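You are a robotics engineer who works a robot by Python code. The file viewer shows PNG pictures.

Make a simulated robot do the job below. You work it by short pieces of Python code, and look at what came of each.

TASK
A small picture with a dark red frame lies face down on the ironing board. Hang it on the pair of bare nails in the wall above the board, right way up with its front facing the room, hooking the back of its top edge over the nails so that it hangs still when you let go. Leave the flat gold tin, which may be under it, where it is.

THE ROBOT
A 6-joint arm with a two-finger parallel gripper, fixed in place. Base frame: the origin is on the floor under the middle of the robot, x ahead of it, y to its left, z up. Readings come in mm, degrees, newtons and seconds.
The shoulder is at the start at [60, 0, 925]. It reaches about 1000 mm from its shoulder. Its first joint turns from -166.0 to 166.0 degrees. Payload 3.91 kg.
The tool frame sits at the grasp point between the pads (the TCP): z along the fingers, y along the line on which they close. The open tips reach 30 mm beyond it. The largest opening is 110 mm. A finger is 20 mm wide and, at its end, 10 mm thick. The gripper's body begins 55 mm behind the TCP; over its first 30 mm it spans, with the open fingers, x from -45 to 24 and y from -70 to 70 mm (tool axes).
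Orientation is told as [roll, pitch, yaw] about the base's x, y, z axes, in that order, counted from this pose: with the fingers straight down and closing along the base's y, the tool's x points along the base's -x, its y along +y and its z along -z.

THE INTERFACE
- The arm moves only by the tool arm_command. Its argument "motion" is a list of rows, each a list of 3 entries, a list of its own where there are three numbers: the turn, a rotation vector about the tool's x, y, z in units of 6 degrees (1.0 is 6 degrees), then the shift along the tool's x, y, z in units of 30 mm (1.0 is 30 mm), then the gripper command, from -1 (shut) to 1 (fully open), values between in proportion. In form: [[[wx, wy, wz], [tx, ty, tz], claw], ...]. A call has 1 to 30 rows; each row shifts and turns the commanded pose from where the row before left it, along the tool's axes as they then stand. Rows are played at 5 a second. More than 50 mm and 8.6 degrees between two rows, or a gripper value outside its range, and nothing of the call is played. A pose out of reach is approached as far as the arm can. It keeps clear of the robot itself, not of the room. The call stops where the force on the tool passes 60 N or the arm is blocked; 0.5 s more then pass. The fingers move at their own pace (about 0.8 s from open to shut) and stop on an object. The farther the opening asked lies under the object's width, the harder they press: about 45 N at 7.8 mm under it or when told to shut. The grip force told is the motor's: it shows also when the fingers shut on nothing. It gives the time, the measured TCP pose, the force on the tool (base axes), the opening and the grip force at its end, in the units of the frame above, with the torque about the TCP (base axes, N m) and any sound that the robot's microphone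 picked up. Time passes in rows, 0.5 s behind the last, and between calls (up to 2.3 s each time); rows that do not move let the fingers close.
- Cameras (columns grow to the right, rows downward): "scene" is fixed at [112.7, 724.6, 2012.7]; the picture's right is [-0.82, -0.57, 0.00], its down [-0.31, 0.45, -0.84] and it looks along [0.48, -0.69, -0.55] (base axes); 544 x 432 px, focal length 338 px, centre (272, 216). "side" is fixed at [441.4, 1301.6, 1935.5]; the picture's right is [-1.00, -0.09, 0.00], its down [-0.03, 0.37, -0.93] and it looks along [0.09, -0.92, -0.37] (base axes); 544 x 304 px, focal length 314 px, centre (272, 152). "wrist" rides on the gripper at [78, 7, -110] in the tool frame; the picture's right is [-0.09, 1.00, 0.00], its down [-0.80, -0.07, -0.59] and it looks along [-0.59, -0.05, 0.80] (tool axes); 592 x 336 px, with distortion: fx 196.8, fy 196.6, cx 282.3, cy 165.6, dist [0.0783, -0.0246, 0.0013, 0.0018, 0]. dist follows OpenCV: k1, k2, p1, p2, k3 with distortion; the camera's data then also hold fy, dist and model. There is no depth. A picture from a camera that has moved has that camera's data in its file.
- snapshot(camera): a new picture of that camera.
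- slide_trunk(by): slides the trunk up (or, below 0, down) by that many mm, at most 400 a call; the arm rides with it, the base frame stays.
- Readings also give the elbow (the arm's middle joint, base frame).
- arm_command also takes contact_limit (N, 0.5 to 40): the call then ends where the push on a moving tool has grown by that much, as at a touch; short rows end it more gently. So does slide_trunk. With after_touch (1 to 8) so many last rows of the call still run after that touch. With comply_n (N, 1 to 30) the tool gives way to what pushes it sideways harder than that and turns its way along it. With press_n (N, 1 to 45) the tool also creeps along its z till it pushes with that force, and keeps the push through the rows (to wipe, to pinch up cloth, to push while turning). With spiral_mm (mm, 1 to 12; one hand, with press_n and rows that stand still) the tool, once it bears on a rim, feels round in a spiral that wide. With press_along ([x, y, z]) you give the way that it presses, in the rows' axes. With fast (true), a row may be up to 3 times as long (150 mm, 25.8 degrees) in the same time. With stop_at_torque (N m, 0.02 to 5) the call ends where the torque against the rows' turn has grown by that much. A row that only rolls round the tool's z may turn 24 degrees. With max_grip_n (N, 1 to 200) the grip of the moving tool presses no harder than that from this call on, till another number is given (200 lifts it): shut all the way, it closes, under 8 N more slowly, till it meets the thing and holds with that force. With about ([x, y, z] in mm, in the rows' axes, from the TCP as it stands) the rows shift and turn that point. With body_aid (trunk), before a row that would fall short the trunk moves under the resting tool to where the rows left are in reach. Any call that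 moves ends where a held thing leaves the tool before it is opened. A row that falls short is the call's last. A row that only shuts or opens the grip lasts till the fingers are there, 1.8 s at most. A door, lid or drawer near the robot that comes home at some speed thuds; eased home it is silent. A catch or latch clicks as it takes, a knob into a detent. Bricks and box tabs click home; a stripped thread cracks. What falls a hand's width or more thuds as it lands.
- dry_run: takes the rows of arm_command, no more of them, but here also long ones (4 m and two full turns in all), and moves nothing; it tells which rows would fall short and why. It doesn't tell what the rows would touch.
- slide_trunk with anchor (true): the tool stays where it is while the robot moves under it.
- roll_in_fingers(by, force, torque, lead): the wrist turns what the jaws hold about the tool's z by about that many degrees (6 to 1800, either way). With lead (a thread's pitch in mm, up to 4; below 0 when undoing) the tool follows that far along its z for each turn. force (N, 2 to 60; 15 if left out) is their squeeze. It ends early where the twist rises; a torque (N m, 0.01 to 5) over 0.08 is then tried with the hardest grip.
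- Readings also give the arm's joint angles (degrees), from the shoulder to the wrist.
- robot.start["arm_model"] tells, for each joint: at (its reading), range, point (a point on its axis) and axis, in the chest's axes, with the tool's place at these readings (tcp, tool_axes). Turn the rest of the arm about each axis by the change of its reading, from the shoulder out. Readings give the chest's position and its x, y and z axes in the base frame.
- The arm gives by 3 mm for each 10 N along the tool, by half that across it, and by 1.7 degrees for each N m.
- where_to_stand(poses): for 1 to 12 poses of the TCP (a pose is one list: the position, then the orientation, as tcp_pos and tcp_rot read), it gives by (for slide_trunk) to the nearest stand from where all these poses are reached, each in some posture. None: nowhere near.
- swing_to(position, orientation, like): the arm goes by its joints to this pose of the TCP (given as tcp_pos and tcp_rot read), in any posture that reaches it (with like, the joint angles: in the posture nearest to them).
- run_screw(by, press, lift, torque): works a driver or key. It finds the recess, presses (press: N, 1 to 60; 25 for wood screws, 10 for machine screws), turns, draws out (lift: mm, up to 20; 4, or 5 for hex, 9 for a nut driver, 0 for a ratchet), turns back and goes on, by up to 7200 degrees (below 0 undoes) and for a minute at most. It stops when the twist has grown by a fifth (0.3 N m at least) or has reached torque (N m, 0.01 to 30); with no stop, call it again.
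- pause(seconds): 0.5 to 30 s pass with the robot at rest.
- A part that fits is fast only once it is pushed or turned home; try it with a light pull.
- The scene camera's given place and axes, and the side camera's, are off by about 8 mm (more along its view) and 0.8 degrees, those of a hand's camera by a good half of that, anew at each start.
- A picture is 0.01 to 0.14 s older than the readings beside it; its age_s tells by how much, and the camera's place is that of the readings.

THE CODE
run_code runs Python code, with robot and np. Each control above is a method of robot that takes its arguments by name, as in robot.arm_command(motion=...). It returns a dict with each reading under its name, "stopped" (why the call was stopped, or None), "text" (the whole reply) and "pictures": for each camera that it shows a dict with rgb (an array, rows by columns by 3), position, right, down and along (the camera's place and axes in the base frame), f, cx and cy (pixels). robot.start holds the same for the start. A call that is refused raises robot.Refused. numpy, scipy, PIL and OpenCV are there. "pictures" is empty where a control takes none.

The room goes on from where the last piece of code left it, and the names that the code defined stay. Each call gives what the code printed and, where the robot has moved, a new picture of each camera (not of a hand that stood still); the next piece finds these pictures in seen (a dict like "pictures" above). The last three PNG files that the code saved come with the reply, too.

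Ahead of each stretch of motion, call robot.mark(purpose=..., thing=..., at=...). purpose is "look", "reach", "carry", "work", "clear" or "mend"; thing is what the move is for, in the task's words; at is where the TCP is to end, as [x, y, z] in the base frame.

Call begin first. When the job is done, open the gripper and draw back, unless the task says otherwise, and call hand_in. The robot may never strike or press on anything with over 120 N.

Request:
begin()

```text
The code runs in /workdir/runs/start0.
clock: 0.0
tcp_pos: [356.7, 32.5, 1249.0]
tcp_rot: [0.0, -0.1, 0.1]
wrist_force: [0.5, -0.4, 0.1]
wrist_torque: [-0.02, 0.0, -0.03]
finger_gap: 109.8
finger_force: 0.0
joint angles: [-18.8, -1.1, 0.0, 67.3, 0.0, 113.8, 18.8]
elbow: [4.0, -19.2, 1354.8]
trunk travel left (down, up): [-340.0, 200.0]
chest position: [-0.5, 1.1, 925.8]
chest axes: [[1.0, 0.0, 0.0], [0.0, 1.0, -0.0001], [0.0, 0.0001, 1.0]]
at 0 s; pictures: scene, wrist, side
```

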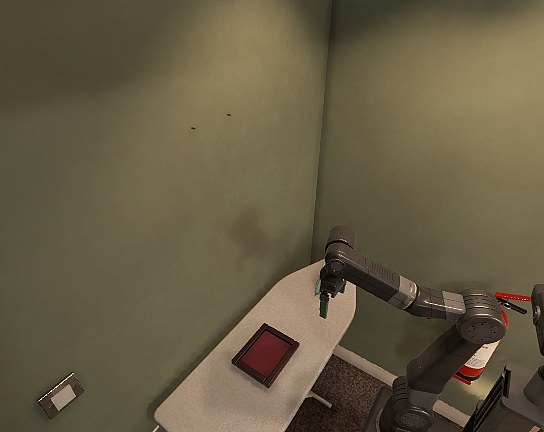

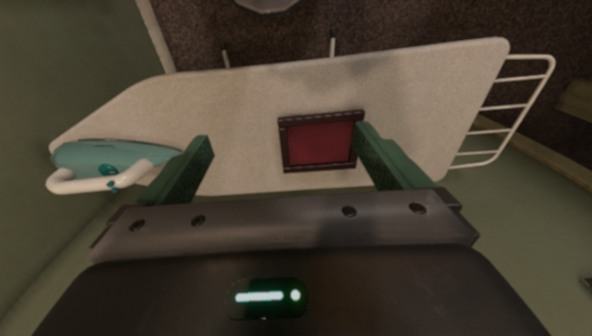

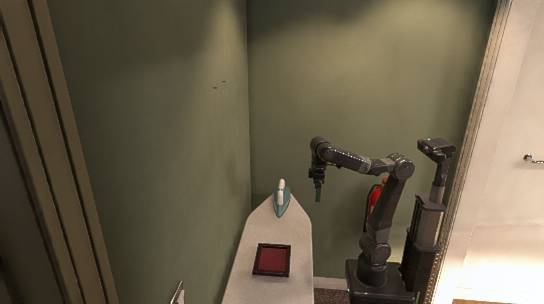

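```python
import numpy as np, cv2
from PIL import Image
st=robot.start
print(st.keys())
print(st['arm_model'])
for k,p in st['pictures'].items():
    print(k,{a:b for a,b in p.items() if a!='rgb'})
def crop(p,box,s,name):
    im=Image.fromarray(p['rgb'] if isinstance(p,dict) else p).crop(box)
    im=im.resize((im.width*s,im.height*s),Image.BICUBIC); im.save(name)
P=st['pictures']
crop(P['scene'],(215,305,315,405),9,'a.png')
crop(P['side'],(235,225,315,295),11,'b.png')
crop(P['wrist'],(260,95,390,190),8,'c.png')
```

```text
dict_keys(['stopped', 'text', 'clock', 'tcp_pos', 'tcp_rot', 'wrist_force', 'wrist_torque', 'finger_gap', 'finger_force', 'joint angles', 'elbow', 'trunk travel left (down, up)', 'chest position', 'chest axes', 'pictures', 'arm_model'])
{'at': [-18.79, -1.09, 0.0, 67.28, 0.0, 113.81, 18.79], 'range': [[-164.0, 164.0], [-84.0, 118.0], [0.0, 0.0], [2.0, 152.0], [-164.0, 164.0], [-115.0, 115.0], [-172.0, 172.0]], 'point': [[60.0, -0.1, -179.9], [60.0, -0.1, 0.1], [57.7, -0.9, 129.1], [4.9, -18.9, 429.1], [123.8, 21.6, 429.9], [356.8, 32.1, 528.7], [356.8, 32.1, 458.7]], 'axis': [[0.0, 0.0001, -1.0], [-0.3221, 0.9467, 0.0001], [0.0, 0.0, 0.0], [-0.3221, 0.9467, 0.0001], [0.8661, 0.2946, 0.4038], [-0.322, 0.9467, 0.0], [0.0, 0.0, -1.0]], 'slides': [False, False, False, False, False, False, False], 'tcp': [356.8, 32.1, 323.7], 'tool_axes': [[-1.0, 0.0, 0.0], [0.0, 1.0, 0.0], [0.0, 0.0, -1.0]]}
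scene {'position': array([ 112.7,  724.6, 2012.7]), 'right': array([-0.8187, -0.5742,  0.    ]), 'down': array([-0.314 ,  0.4476, -0.8373]), 'along': array([ 0.4808, -0.6855, -0.5468]), 'f': 337.7, 'cx': 272.0, 'cy': 216.0, 'age_s': 0.077}
wrist {'position': array([ 278.5,   40.1, 1359.6]), 'right': array([8.720e-02, 9.962e-01, 1.000e-04]), 'down': array([ 0.8011, -0.0702,  0.5944]), 'along': array([ 0.5921, -0.0517, -0.8042]), 'f': 196.8, 'cx': 282.3, 'cy': 165.6, 'fy': 196.6, 'dist': array([ 0.0783, -0.0246,  0.0013,  0.0018,  0.    ]), 'model': 'radial', 'age_s': 0.025}
side {'position': array([ 441.4, 1301.6, 1935.5]), 'right': array([-0.9957, -0.0928,  0.    ]), 'down': array([-0.0346,  0.3715, -0.9278]), 'along': array([ 0.0861, -0.9238, -0.3731]), 'f': 314.4, 'cx': 272.0, 'cy': 152.0, 'age_s': 0.064}
at 0 s; pictures: a.png, b.png, c.png
```

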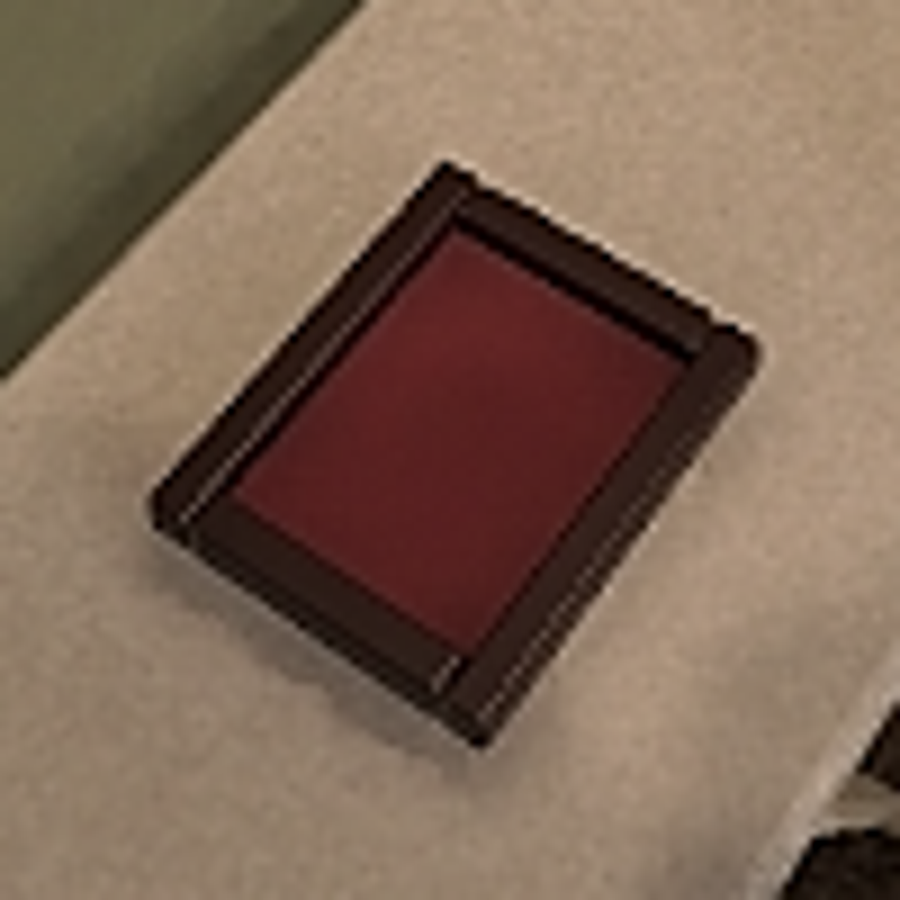

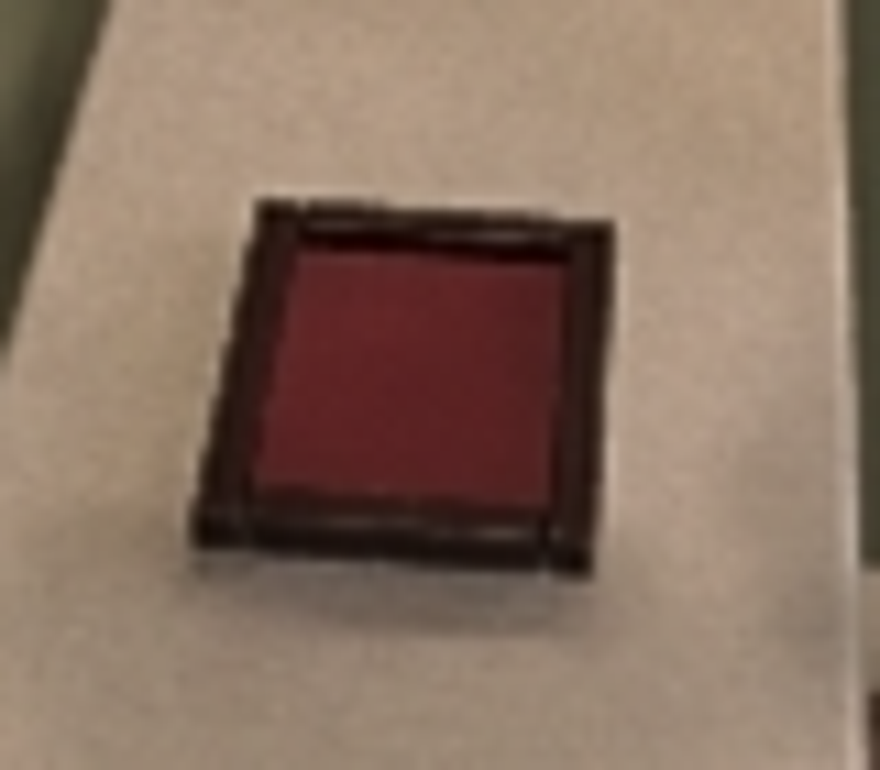

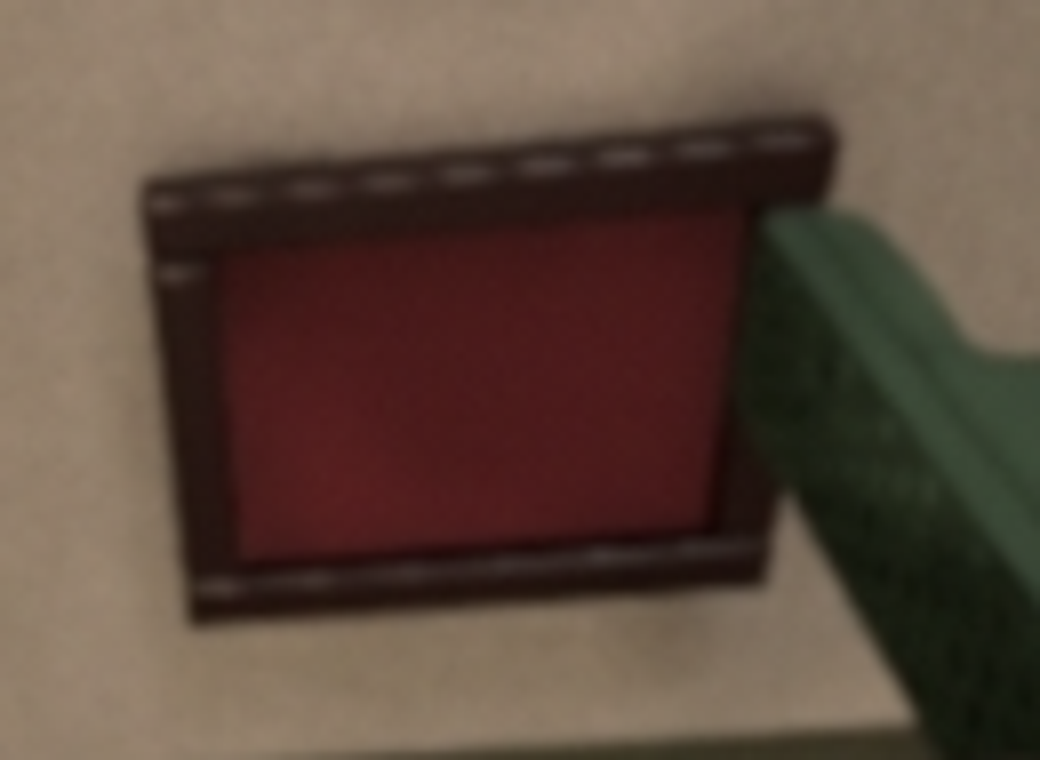

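```python
def ray(p,u,v):
    if 'dist' in p:
        K=np.array([[p['f'],0,p['cx']],[0,p['fy'],p['cy']],[0,0,1.]])
        q=cv2.undistortPointsIter(np.array([[[u,v]]],float),K,np.array(p['dist']),None,None,(3,100,1e-9))[0,0]
    else: q=[(u-p['cx'])/p['f'],(v-p['cy'])/p['f']]
    d=q[0]*p['right']+q[1]*p['down']+p['along']
    return np.array(p['position'],float),d/np.linalg.norm(d)
def proj(p,X):
    X=np.atleast_2d(X)-p['position']
    c=np.stack([X@p['right'],X@p['down'],X@p['along']],1)
    if 'dist' in p:
        K=np.array([[p['f'],0,p['cx']],[0,p['fy'],p['cy']],[0,0,1.]])
        return cv2.projectPoints(c.reshape(-1,1,3),np.zeros(3),np.zeros(3),K,np.array(p['dist']))[0][:,0]
    return np.stack([p['cx']+p['f']*c[:,0]/c[:,2],p['cy']+p['f']*c[:,1]/c[:,2]],1)
def tri(rs):
    A=np.zeros((3,3));b=np.zeros(3)
    for o,d in rs:
        M=np.eye(3)-np.outer(d,d);A+=M;b+=M@o
    X=np.linalg.solve(A,b)
    return X,[round(float(np.linalg.norm(np.cross(X-o,d))),1) for o,d in rs]
def onz(p,u,v,z):
    o,d=ray(p,u,v);return o+d*(z-o[2])/d[2]
np.set_printoptions(precision=1,suppress=True)
def cc(box,s,pt): return (box[0]+pt[0]/s-0.5,box[1]+pt[1]/s-0.5)
sc=lambda *pt:cc((215,305),9,pt); si=lambda *pt:cc((235,225),11,pt); wr=lambda *pt:cc((260,95),8,pt)
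C={'far right':(sc(445,158),si(258,200),wr(192,628)),
'near right':(sc(762,338),si(617,222),wr(142,185)),
'near left':(sc(483,735),si(593,550),wr(836,120)),
'far left':(sc(146,500),si(192,520),wr(766,584))}
for k,(a,b,c) in C.items():
    rs=[ray(P['scene'],*a),ray(P['side'],*b),ray(P['wrist'],*c)]
    print(k,tri(rs),tri(rs[:2]),tri([rs[0],rs[2]]))
crop(P['scene'],(180,100,245,140),16,'a.png')
crop(P['side'],(205,72,235,97),30,'b.png')
crop(P['wrist'],(0,0,592,336),3,'c.png')
```

```text
far right (array([638.9,  12.5, 920.4]), [14.1, 6.3, 8.2]) (array([636.7,  26.2, 937.8]), [9.1, 9.1]) (array([649.9,   8.1, 908.8]), [10.3, 10.3])
near right (array([473.3,  12.3, 921.2]), [16.7, 5.5, 11.3]) (array([475.5,  25.9, 937.8]), [10.2, 10.2]) (array([477.5,  10.2, 917.7]), [13.9, 13.9])
near left (array([473.8, 212.9, 915.8]), [13.9, 3.8, 10.3]) (array([475.8, 223.4, 931.7]), [7.7, 7.7]) (array([476.8, 212.7, 912.8]), [12.0, 12.0])
far left (array([638. , 214.3, 918.9]), [13.9, 5.7, 8.6]) (array([636.6, 224.3, 935.2]), [8.7, 8.7]) (array([644.8, 214.1, 913.1]), [10.8, 10.8])
at 0 s; pictures: a.png, b.png, c.png
```

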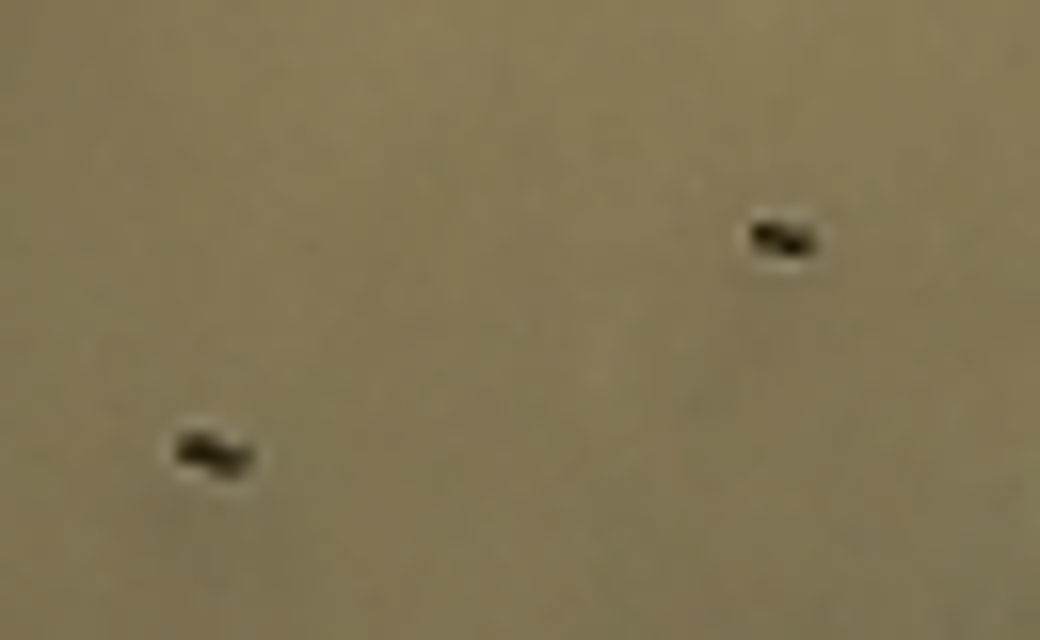

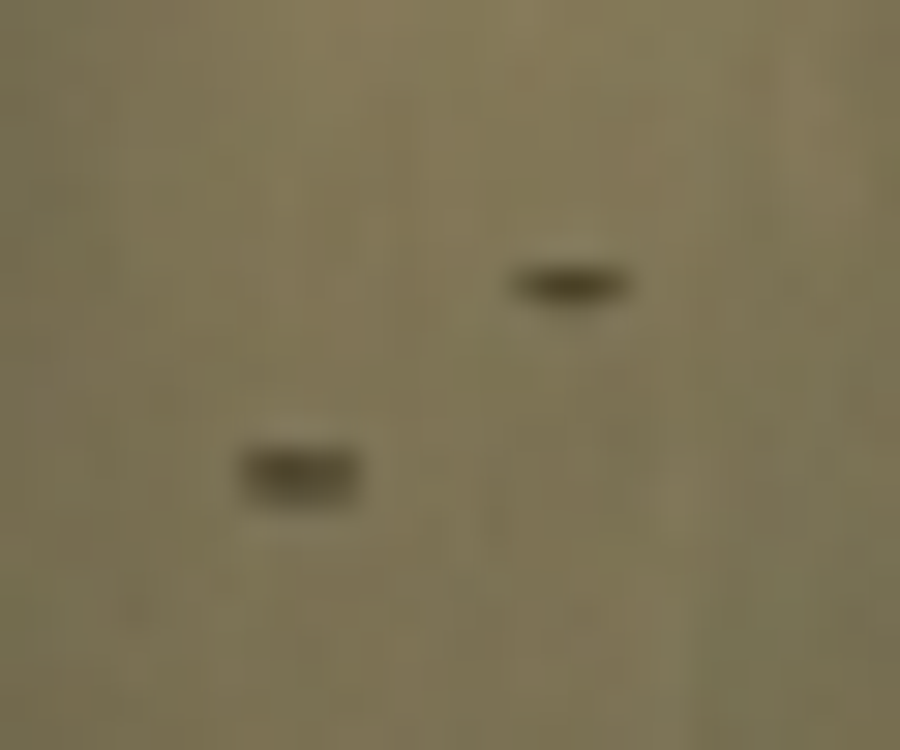

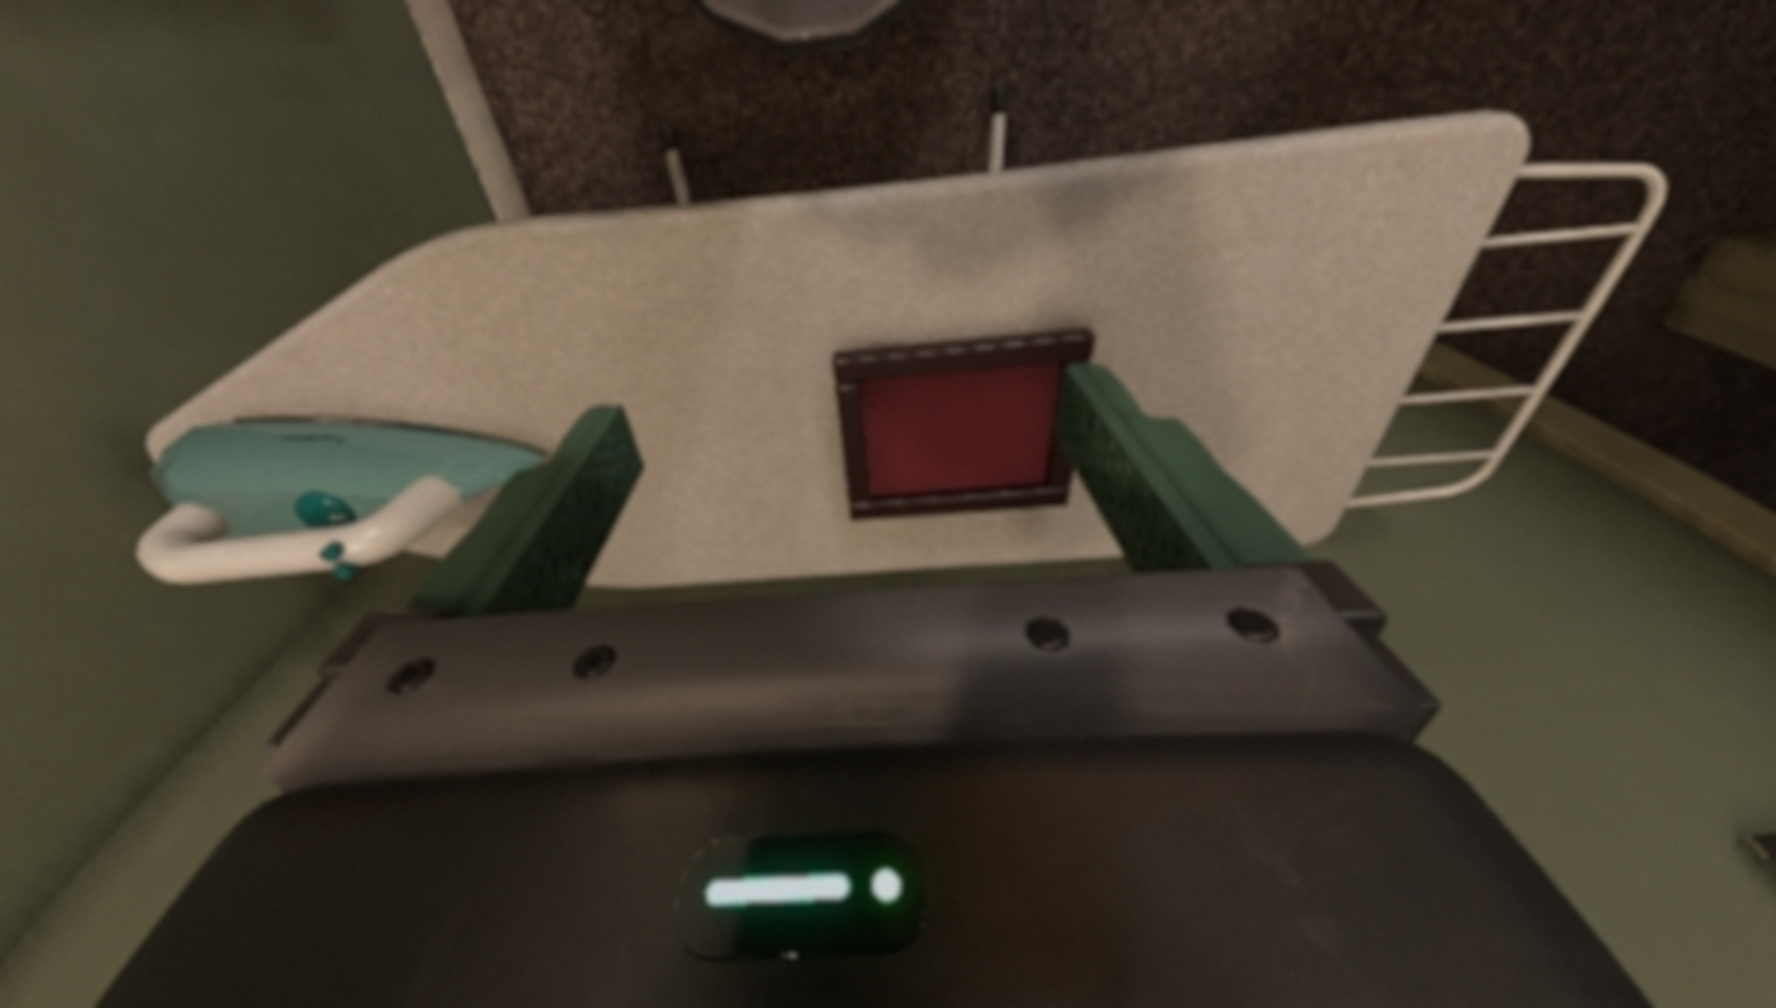

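```python
def snap(cam,n=6):
    acc=None
    for i in range(n):
        r=robot.snapshot(camera=cam); p=r['pictures'][cam]
        acc=p['rgb'].astype(float) if acc is None else acc+p['rgb']
    p=dict(p); p['rgb']=np.clip(acc/n+.5,0,255).astype(np.uint8); p['f32']=acc/n
    return p
S0={c:snap(c,10) for c in ['scene','side','wrist']}
def cropg(p,box,s,name,g=0.6):
    a=p['f32'] if 'f32' in p else p['rgb'].astype(float)
    a=a[box[1]:box[3],box[0]:box[2]]
    a=cv2.resize(a,None,fx=s,fy=s,interpolation=cv2.INTER_CUBIC)
    a=(np.clip(a/255,0,1)**g*255).astype(np.uint8)
    if name: Image.fromarray(a).save(name)
    return a
cropg(S0['scene'],(295,215,425,335),8,'a.png')
cropg(S0['side'],(260,125,400,225),8,'b.png')
cropg(S0['scene'],(140,240,400,432),5,'c.png')
print(robot.snapshot(camera='side')['text'])
```

```text
taken
at 0 s; pictures: a.png, b.png, c.png
```

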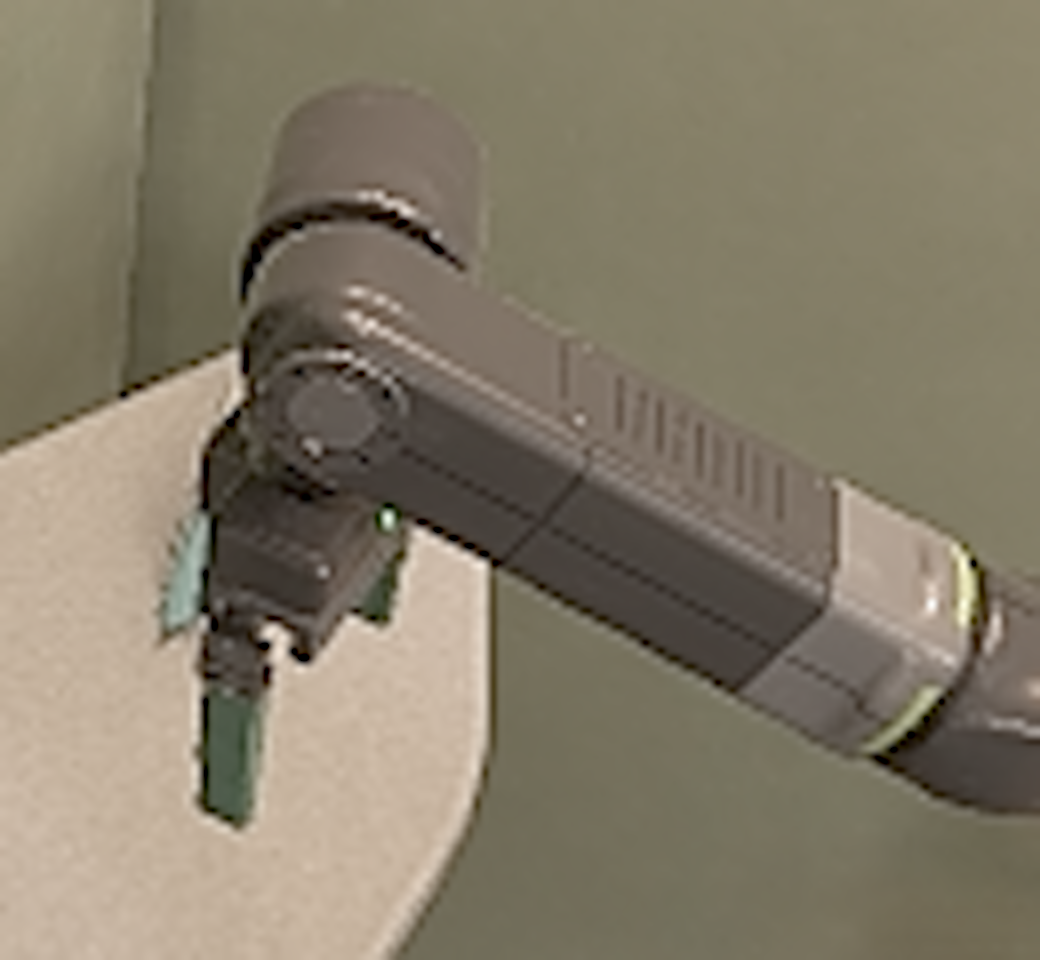

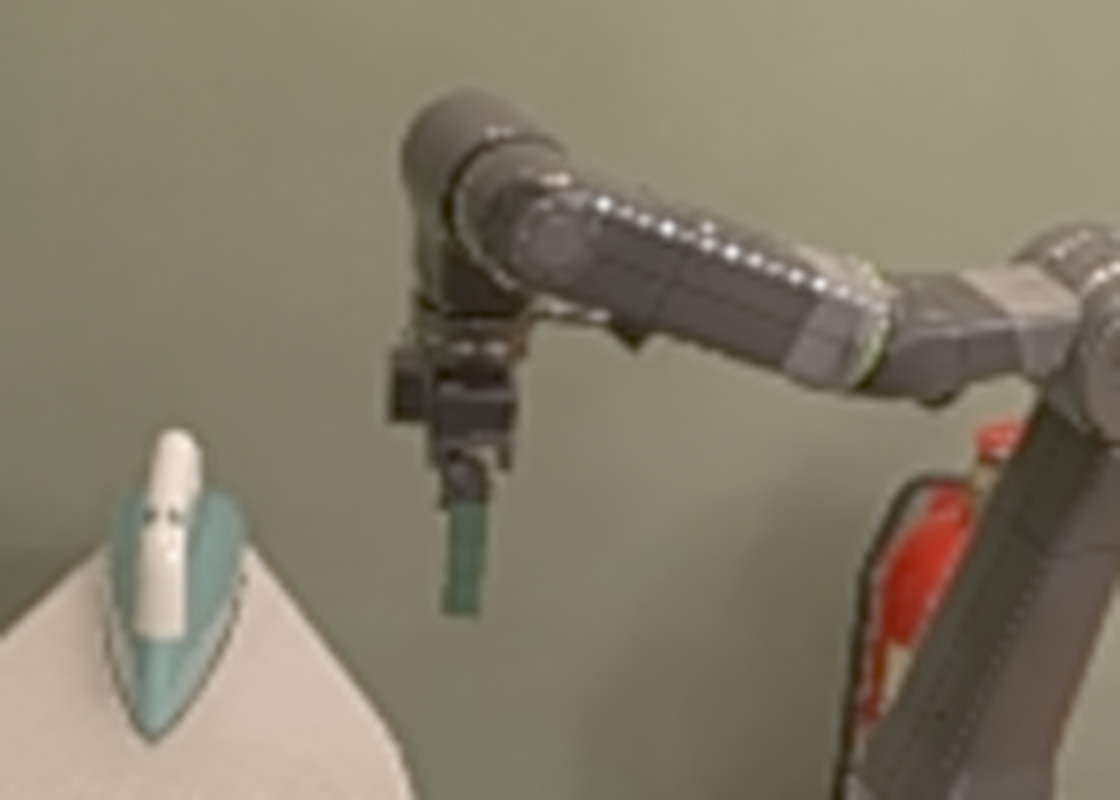

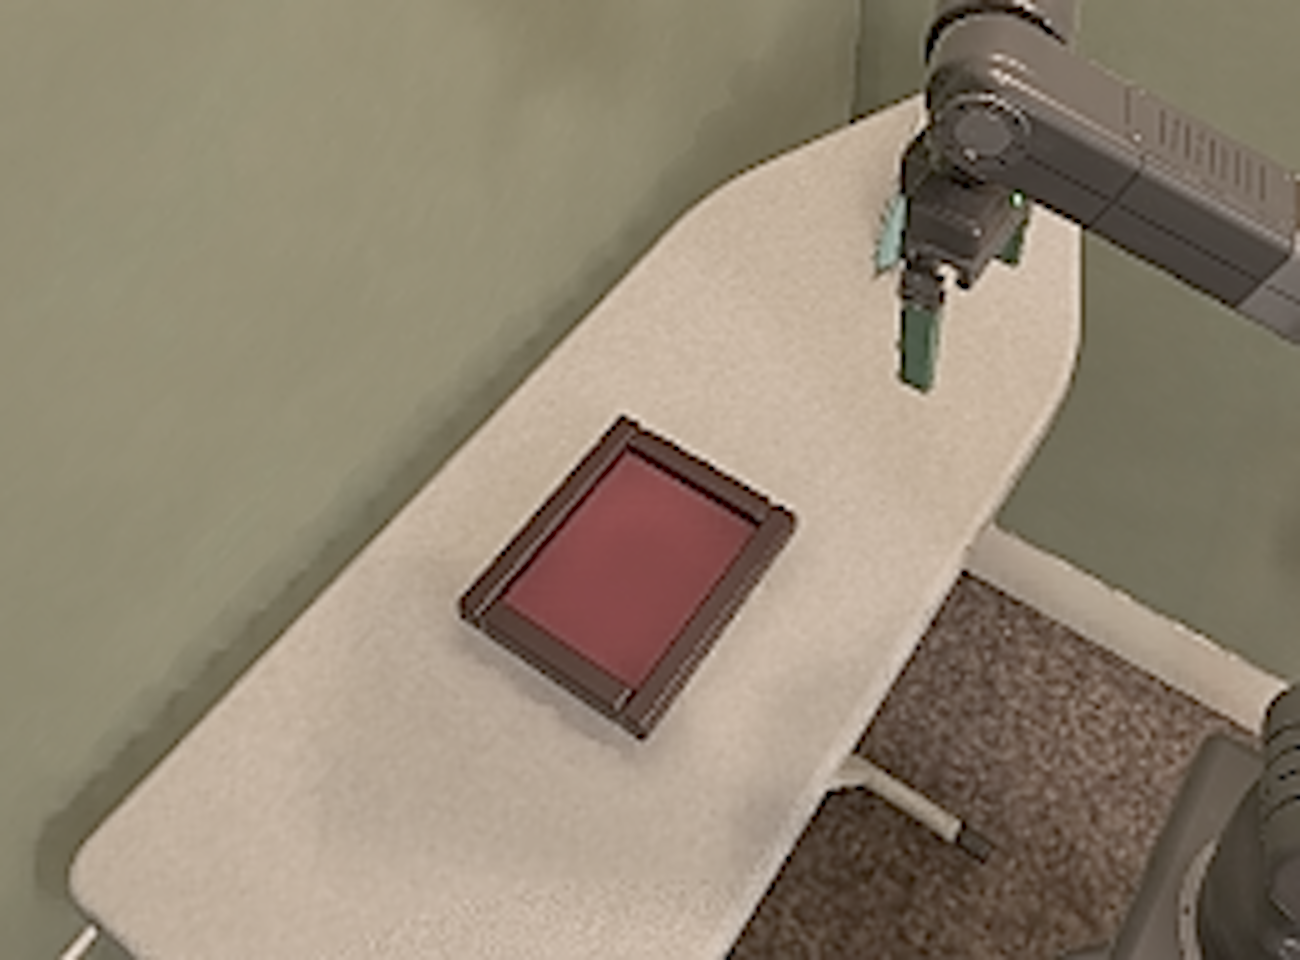

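```python
cropg(S0['scene'],(225,315,305,395),14,'a.png',0.5)
cropg(S0['side'],(210,165,350,304),8,'b.png',0.6)
cropg(S0['wrist'],(170,90,420,210),7,'c.png',0.6)
```

```text
at 0 s; pictures: a.png, b.png, c.png
```

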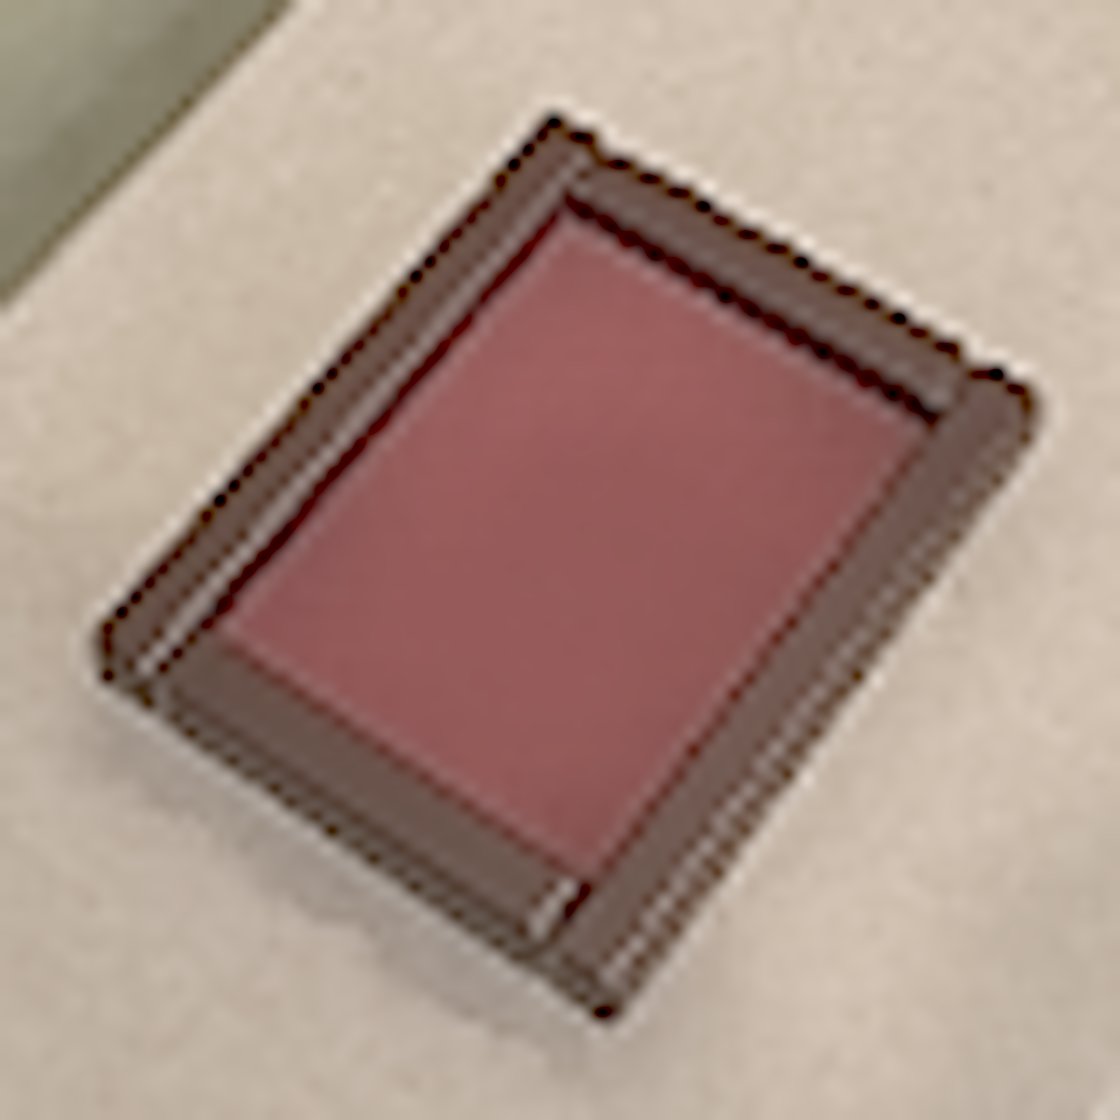

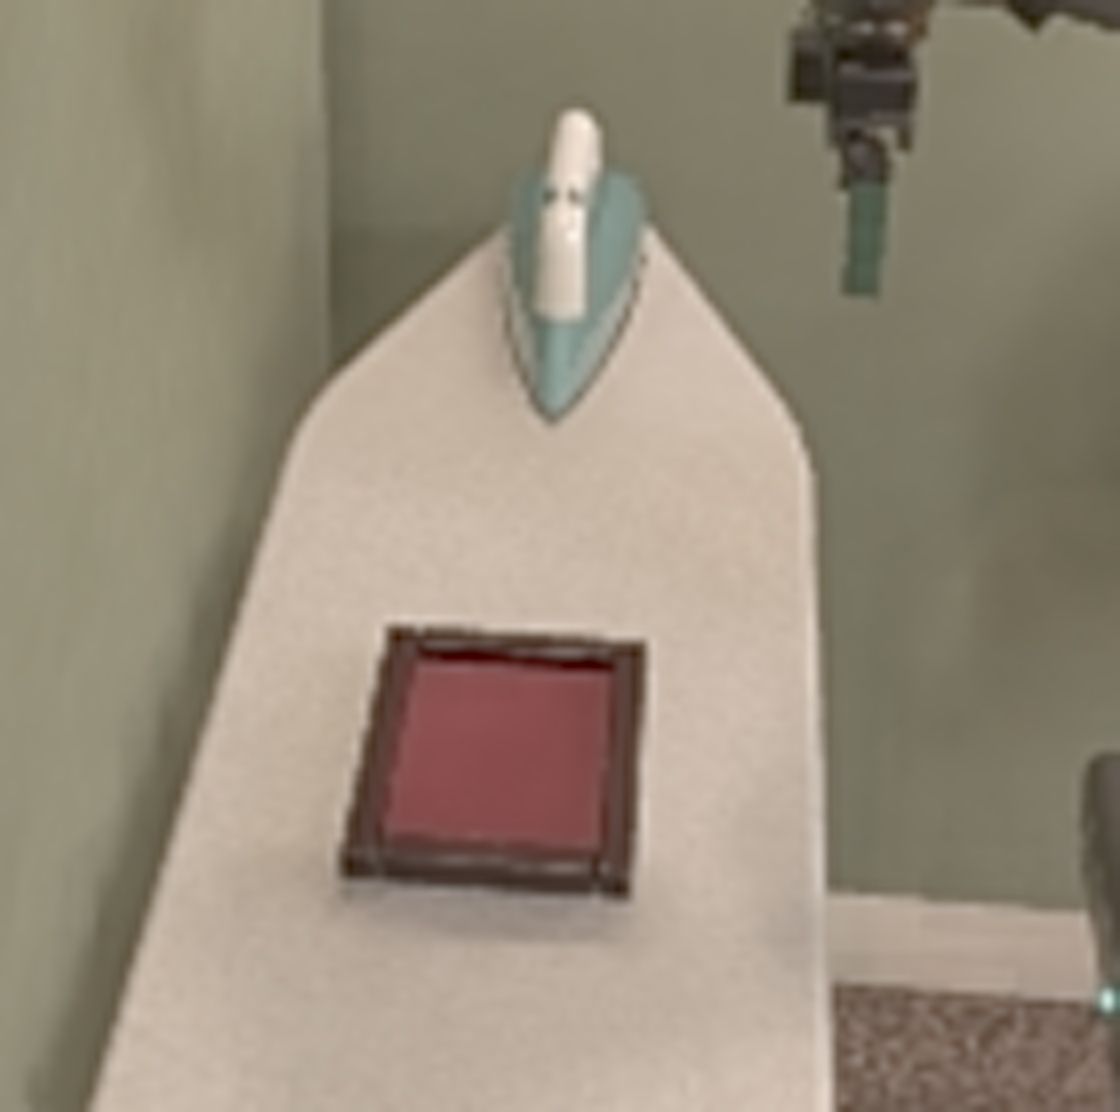

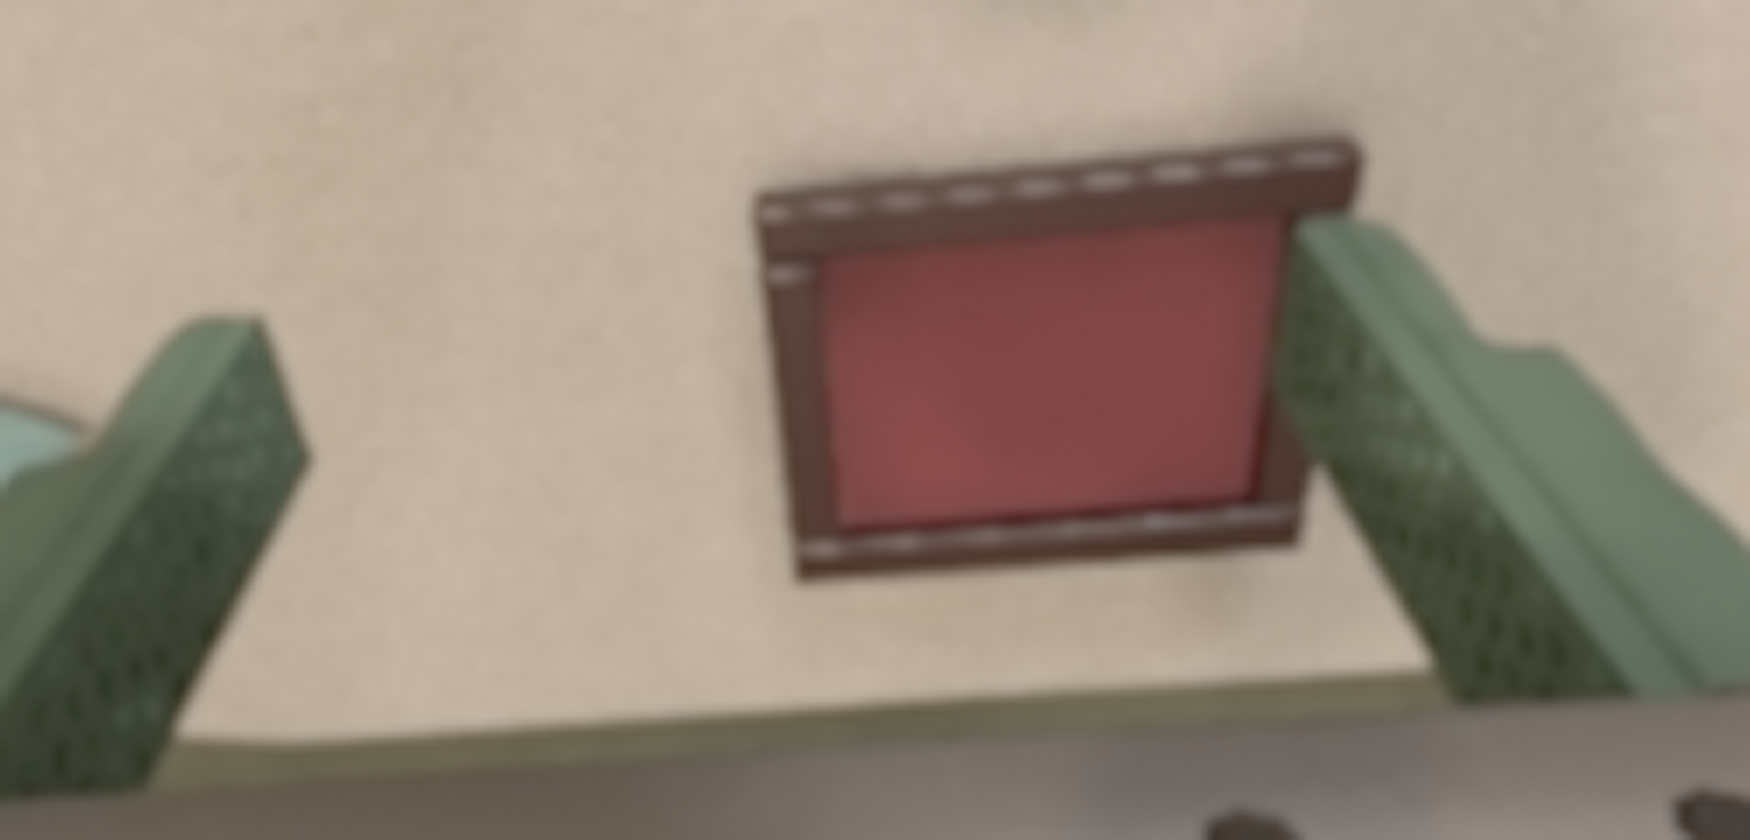

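```python
from scipy.spatial.transform import Rotation as Rot
from scipy.optimize import least_squares
from scipy.ndimage import map_coordinates
R0=np.diag([-1.,1,-1])
def rpy2R(r): return Rot.from_euler('xyz',r,degrees=True).as_matrix()@R0
def R2rpy(R): return Rot.from_matrix(R@R0.T).as_euler('xyz',degrees=True)
def edgepts(p,a,b,n=10,w=2.5,sign=0,ch=None):
    g=p['f32'].mean(2) if ch is None else p['f32']@np.array(ch)
    a=np.array(a,float);b=np.array(b,float);t=(b-a)/np.linalg.norm(b-a);nn=np.array([-t[1],t[0]])
    out=[];ss=np.arange(-w,w+.01,.1)
    for f in np.linspace(0,1,n):
        c=a+(b-a)*f;pr=0
        for k in (-1.5,-1,-.5,0,.5,1,1.5):
            q=c+k*t+ss[:,None]*nn
            pr=pr+map_coordinates(g,[q[:,1],q[:,0]],order=3,mode='nearest')
        d=np.gradient(pr); d=np.abs(d) if sign==0 else d*sign
        out.append(c+nn*ss[np.argmax(d)])
    return np.array(out)
A=lambda *pt:cc((225,315),14,pt); B=lambda *pt:cc((210,165),8,pt); W_=lambda *pt:cc((170,90),7,pt)
A5=lambda *pt:cc((140,240),5,pt); W3=lambda *pt:cc((0,0),3,pt); A8=lambda *pt:cc((295,215),8,pt); B8=lambda *pt:cc((260,125),8,pt)
views={'sc0':('scene',S0['scene']),'si0':('side',S0['side']),'w0':('wrist',S0['wrist'])}
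L=[] # (view, line name, pts)
def addL(v,name,a,b,n=8,w=2.0,sig=0.5,**k): L.append((v,name,edgepts(views[v][1],a,b,n,w,**k),sig))
addL('sc0','f_far_top',A(130,590),A(520,145));addL('sc0','f_right_top',A(630,152),A(940,335))
addL('sc0','f_near_bot',A(1010,480),A(650,975));addL('sc0','f_left_bot',A(170,728),A(560,998))
addL('si0','f_far_top',B(385,650),B(343,840));addL('si0','f_right_top',B(410,627),B(630,640))
addL('si0','f_near_top',B(648,660),B(632,860));addL('si0','f_left_bot',B(360,880),B(610,897))
addL('w0','f_far_top',W_(820,582),W_(1280,548));addL('w0','f_right_top',W_(758,240),W_(795,560))
addL('w0','f_near_bot',W_(780,190),W_(1330,135));addL('w0','f_left_top',W_(1312,480),W_(1303,530),n=2);addL('w0','f_left_top',W_(1360,175),W_(1356,195),n=2)
addL('sc0','b_far',A5(110,825),A5(660,250));addL('sc0','b_near_bot',A5(1040,450),A5(735,945))
addL('si0','b_far',B(283,480),B(95,1090));addL('si0','b_near',B(817,520),B(834,1090))
addL('w0','b_far',W3(660,588),W3(1110,560));addL('w0','b_near_bot',W3(560,212),W3(1450,113))
addL('sc0','corner',(331,25),(311,255),n=10,w=3);addL('si0','corner',(246.5,10),(251,200),n=10,w=3)
PT=[('w0','tipR_a',W_(261,318),.7),('w0','tipR_b',W_(313,458),.7),('w0','tipL_a',W_(1292,220),.7),
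('sc0','tipL_o',A8(220,818),.7),('si0','tipL_o',B8(461,615),.7),('sc0','tipR_a',A8(388,624),.8),
('sc0','n1w',cc((180,100),16,(178,447)),.5),('sc0','n1t',cc((180,100),16,(250,464)),.5),('sc0','n2w',cc((180,100),16,(752,233)),.5),('sc0','n2t',cc((180,100),16,(815,247)),.5),
('si0','n1w',cc((205,72),30,(240,470)),.5),('si0','n1t',cc((205,72),30,(360,475)),.5),('si0','n2w',cc((205,72),30,(515,284)),.5),('si0','n2t',cc((205,72),30,(630,287)),.5),
('sc0','iron',A8(162,640),.8),('si0','iron',B(552,423),.8),('w0','iron',W3(556,458),2),
('sc0','foot',A5(955,832),.7),('w0','foot',W3(999,114),.7)]
def adj(p,d):
    q=dict(p);M=np.stack([p['right'],p['down'],p['along']],1)
    M2=M@Rot.from_rotvec(np.radians(d[:3])).as_matrix()
    q['right'],q['down'],q['along']=M2.T;q['position']=p['position']+M@d[3:];return q
par=dict(fx=556,fy=113,fz=920,fyaw=0,FW=200,FH=165,FT=15,bz=880,bn=370,bf=750,byaw=0,cy=-900,wx=770,n1=200,n2=80,nz=1650,nl=14,ix=560,iy=-350,ftx=350,fty=100,ftz=15)
def geom(g):
    c,s=np.cos(np.radians(g['fyaw'])),np.sin(np.radians(g['fyaw']))
    F=lambda a,b,t:np.array([g['fx']+c*a*g['FH']/2-s*b*g['FW']/2,g['fy']+s*a*g['FH']/2+c*b*g['FW']/2,g['fz']-t*g['FT']])
    ln={}
    for t,tn in((0,'top'),(1,'bot')):
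        ln['f_far_'+tn]=(F(1,-1,t),F(1,1,t));ln['f_near_'+tn]=(F(-1,-1,t),F(-1,1,t))
        ln['f_right_'+tn]=(F(-1,-1,t),F(1,-1,t));ln['f_left_'+tn]=(F(-1,1,t),F(1,1,t))
    k=np.radians(g['byaw'])
    Bd=lambda x,z:(np.array([x,0,z]),np.array([x-500*k,500,z]))
    ln['b_far']=Bd(g['bf'],g['bz']-3);ln['b_near']=Bd(g['bn'],g['bz']-8);ln['b_near_bot']=Bd(g['bn'],g['bz']-18)
    ln['corner']=(np.array([g['wx']-g['cy']*k,g['cy'],800]),np.array([g['wx']-g['cy']*k,g['cy'],1800]))
    T=np.array(st['tcp_pos']);R=rpy2R(st['tcp_rot'])
    pt=dict(tipR_a=T+R@[10,-55,30],tipR_b=T+R@[-10,-55,30],tipL_a=T+R@[10,55,30],tipL_o=T+R@[0,63,30],
      n1w=[g['wx']-g['n1']*k,g['n1'],g['nz']],n2w=[g['wx']-g['n2']*k,g['n2'],g['nz']],n1t=[g['wx']-g['n1']*k-g['nl'],g['n1'],g['nz']+g.get('nup',0)],n2t=[g['wx']-g['n2']*k-g['nl'],g['n2'],g['nz']+g.get('nup',0)],
      iron=[g['ix'],g['iy'],g['bz']+2],foot=[g['ftx'],g['fty'],g['ftz']])
    for f in extra: f(g,ln,pt,F)
    return ln,pt
extra=[];par['nup']=0
priors={'ftz':(15,8),'byaw':(0,2)}
cams=['scene','side','wrist'];sg={'scene':[.6]*3+[6,6,10],'side':[.6]*3+[6,6,10],'wrist':[.35]*3+[3,3,4]}
def solve():
    global CAL,G
    ks=list(par)
    def res(x,verbose=False):
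        cal={c:x[6*i:6*i+6] for i,c in enumerate(cams)};g=dict(zip(ks,x[18:]))
        ln,pt=geom(g);V={v:adj(p,cal[c]) for v,(c,p) in views.items()};r=[]
        for v,n,ps,sig in L:
            p=V[v];a,b=ln[n];nn=np.cross(a-p['position'],b-p['position']);nn/=np.linalg.norm(nn)
            e=np.array([ray(p,*q)[1]@nn*p['f'] for q in ps]);r+=list(e/sig/np.sqrt(max(1,len(ps)/3)))
            if verbose:print(v,n,e)
        for v,n,q,sig in PT:
            e=proj(V[v],np.array(pt[n],float))[0]-q;r+=list(e/sig)
            if verbose:print(v,n,e)
        for c in cams:r+=list(cal[c]/sg[c])
        for k,(m,s) in priors.items():r.append((g[k]-m)/s)
        return np.array(r)
    o=least_squares(res,np.r_[np.zeros(18),[par[k] for k in ks]],loss='soft_l1',x_scale='jac')
    res(o.x,True);sd=np.sqrt(np.diag(np.linalg.pinv(o.jac.T@o.jac)))
    CAL={c:o.x[6*i:6*i+6] for i,c in enumerate(cams)};G=dict(zip(ks,o.x[18:]))
    print({c:np.round(v,2).tolist() for c,v in CAL.items()});print({k:f'{G[k]:.1f}±{s:.1f}' for k,s in zip(ks,sd[18:])})
    par.update(G)
solve()
```

```text
sc0 f_far_top [ 0.1  0.1  0.   0.1  0.1  0.   0.  -0. ]
sc0 f_right_top [-0.2  0.  -0.   0.   0.1  0.  -0.  -0. ]
sc0 f_near_bot [-0.1 -0.  -0.  -0.1 -0.1 -0.1 -0.  -0.1]
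sc0 f_left_bot [-0.1 -0.1 -0.1 -0.2 -0.1 -0.1 -0.2 -0. ]
si0 f_far_top [-0.2 -0.1  0.  -0.1 -0.1 -0.1 -0.1 -0.1]
si0 f_right_top [ 0.1  0.2  0.  -0.1  0.1  0.2 -0.1 -0.1]
si0 f_near_top [-0.1 -0.3 -0.3  0.1 -0.1 -0.2 -0.3 -0.2]
si0 f_left_bot [ 0.1  0.  -0.1  0.1 -0.1 -0.2  0.   0.1]
w0 f_far_top [ 0.1  0.   0.2  0.1  0.1 -0.1  0.  -0.1]
w0 f_right_top [-0.   0.2 -0.  -0.  -0.  -0.  -0.1  0. ]
w0 f_near_bot [0.4 0.  0.1 0.  0.2 0.1 0.2 0.2]
w0 f_left_top [0.1 0.1]
w0 f_left_top [-0.   0.1]
sc0 b_far [ 0.2  0.2  0.2 -0.  -0.2 -0.2 -0.2 -0.4]
sc0 b_near_bot [-0.2  0.8 -0.1 -0.1 -0.1  0.   0.   0.1]
si0 b_far [-0.1  0.1  0.   0.   0.1  0.1  0.1  0. ]
si0 b_near [ 0.1  0.2  0.4 -0.   0.2  0.5  0.   0.1]
w0 b_far [ 0.2  0.2  0.2  0.1 -0.  -0.2 -0.2 -0.2]
w0 b_near_bot [ 0.1  0.1 -0.4 -0.4 -0.1 -0.  -0.1 -0.1]
sc0 corner [-0.1  0.   0.1  0.2  0.2 -0.1 -0.2 -0.1 -0.  -0. ]
si0 corner [-0.   0.3 -0.2  0.2 -0.2  0.  -0.1 -0.1  0.2 -0.2]
w0 tipR_a [-0.1 -1.2]
w0 tipR_b [0.4 0.7]
w0 tipL_a [-0.1  0.3]
sc0 tipL_o [ 0.6 -0.1]
si0 tipL_o [ 0.5 -0.4]
sc0 tipR_a [-0.2  0.9]
sc0 n1w [0.1 0. ]
sc0 n1t [-0.1  0.1]
sc0 n2w [-0.1 -0.1]
sc0 n2t [ 0.1 -0.1]
si0 n1w [-0.   0.1]
si0 n1t [0.1 0. ]
si0 n2w [0. 0.]
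si0 n2t [-0.1 -0. ]
sc0 iron [-0.3 -0.2]
si0 iron [-0.2  0.5]
w0 iron [-1.  -2.3]
sc0 foot [-0.2 19.1]
w0 foot [-91.5   0.4]
{'scene': [-0.71, 0.32, 0.18, 8.18, -2.19, -5.14], 'side': [-0.28, -0.15, -0.21, -0.38, -0.45, -1.2], 'wrist': [0.12, -0.43, 0.01, 2.28, 0.21, 5.92]}
{'fx': '554.1±2.3', 'fy': '111.1±2.4', 'fz': '906.5±4.3', 'fyaw': '0.1±0.4', 'FW': '203.5±1.9', 'FH': '165.5±1.9', 'FT': '15.9±2.9', 'bz': '874.1±5.4', 'bn': '360.6±1.7', 'bf': '741.1±4.0', 'byaw': '-0.0±0.2', 'cy': '-660.7±14.8', 'wx': '785.2±5.9', 'n1': '120.2±6.6', 'n2': '-24.0±7.7', 'nz': '1710.4±3.9', 'nl': '16.1±1.5', 'ix': '553.7±4.2', 'iy': '-264.9±6.5', 'ftx': '353.9±6.0', 'fty': '-205.3±14.1', 'ftz': '21.6±11.8', 'nup': '0.1±1.2'}
at 0 s; pictures: none, as the robot has not moved
```

```python
PT[-1]=('w0','foot',W3(673,151),.7)
import io,contextlib
def qsolve():
    b=io.StringIO()
    with contextlib.redirect_stdout(b): solve()
    print('\n'.join(b.getvalue().splitlines()[-2:])); return b.getvalue()
t=qsolve();print([l for l in t.splitlines() if 'foot' in l])
cropg(S0['side'],(290,120,480,304),6,'a.png',0.55)
cropg(S0['scene'],(300,215,544,432),5,'b.png',0.55)
```

```text
{'scene': [-0.5, 0.34, 0.1, 7.74, 2.95, -3.8], 'side': [-0.23, -0.12, -0.22, 0.33, 0.33, 4.24], 'wrist': [0.1, -0.05, 0.22, 1.07, 0.24, 5.69]}
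{'fx': '552.0±2.1', 'fy': '112.9±1.7', 'fz': '911.7±3.4', 'fyaw': '0.0±0.4', 'FW': '201.9±1.8', 'FH': '164.1±1.8', 'FT': '16.2±2.8', 'bz': '878.2±4.8', 'bn': '360.2±1.6', 'bf': '738.2±3.8', 'byaw': '-0.0±0.2', 'cy': '-651.7±14.0', 'wx': '781.5±5.6', 'n1': '124.3±6.2', 'n2': '-19.2±7.1', 'nz': '1710.3±3.8', 'nl': '16.0±1.4', 'ix': '552.4±4.1', 'iy': '-262.0±6.1', 'ftx': '402.7±5.2', 'fty': '-308.4±6.4', 'ftz': '14.5±7.8', 'nup': '0.1±1.2'}
['sc0 foot [-0.1 -0.1]', 'w0 foot [ 0.  -0.1]']
at 0 s; pictures: a.png, b.png
```

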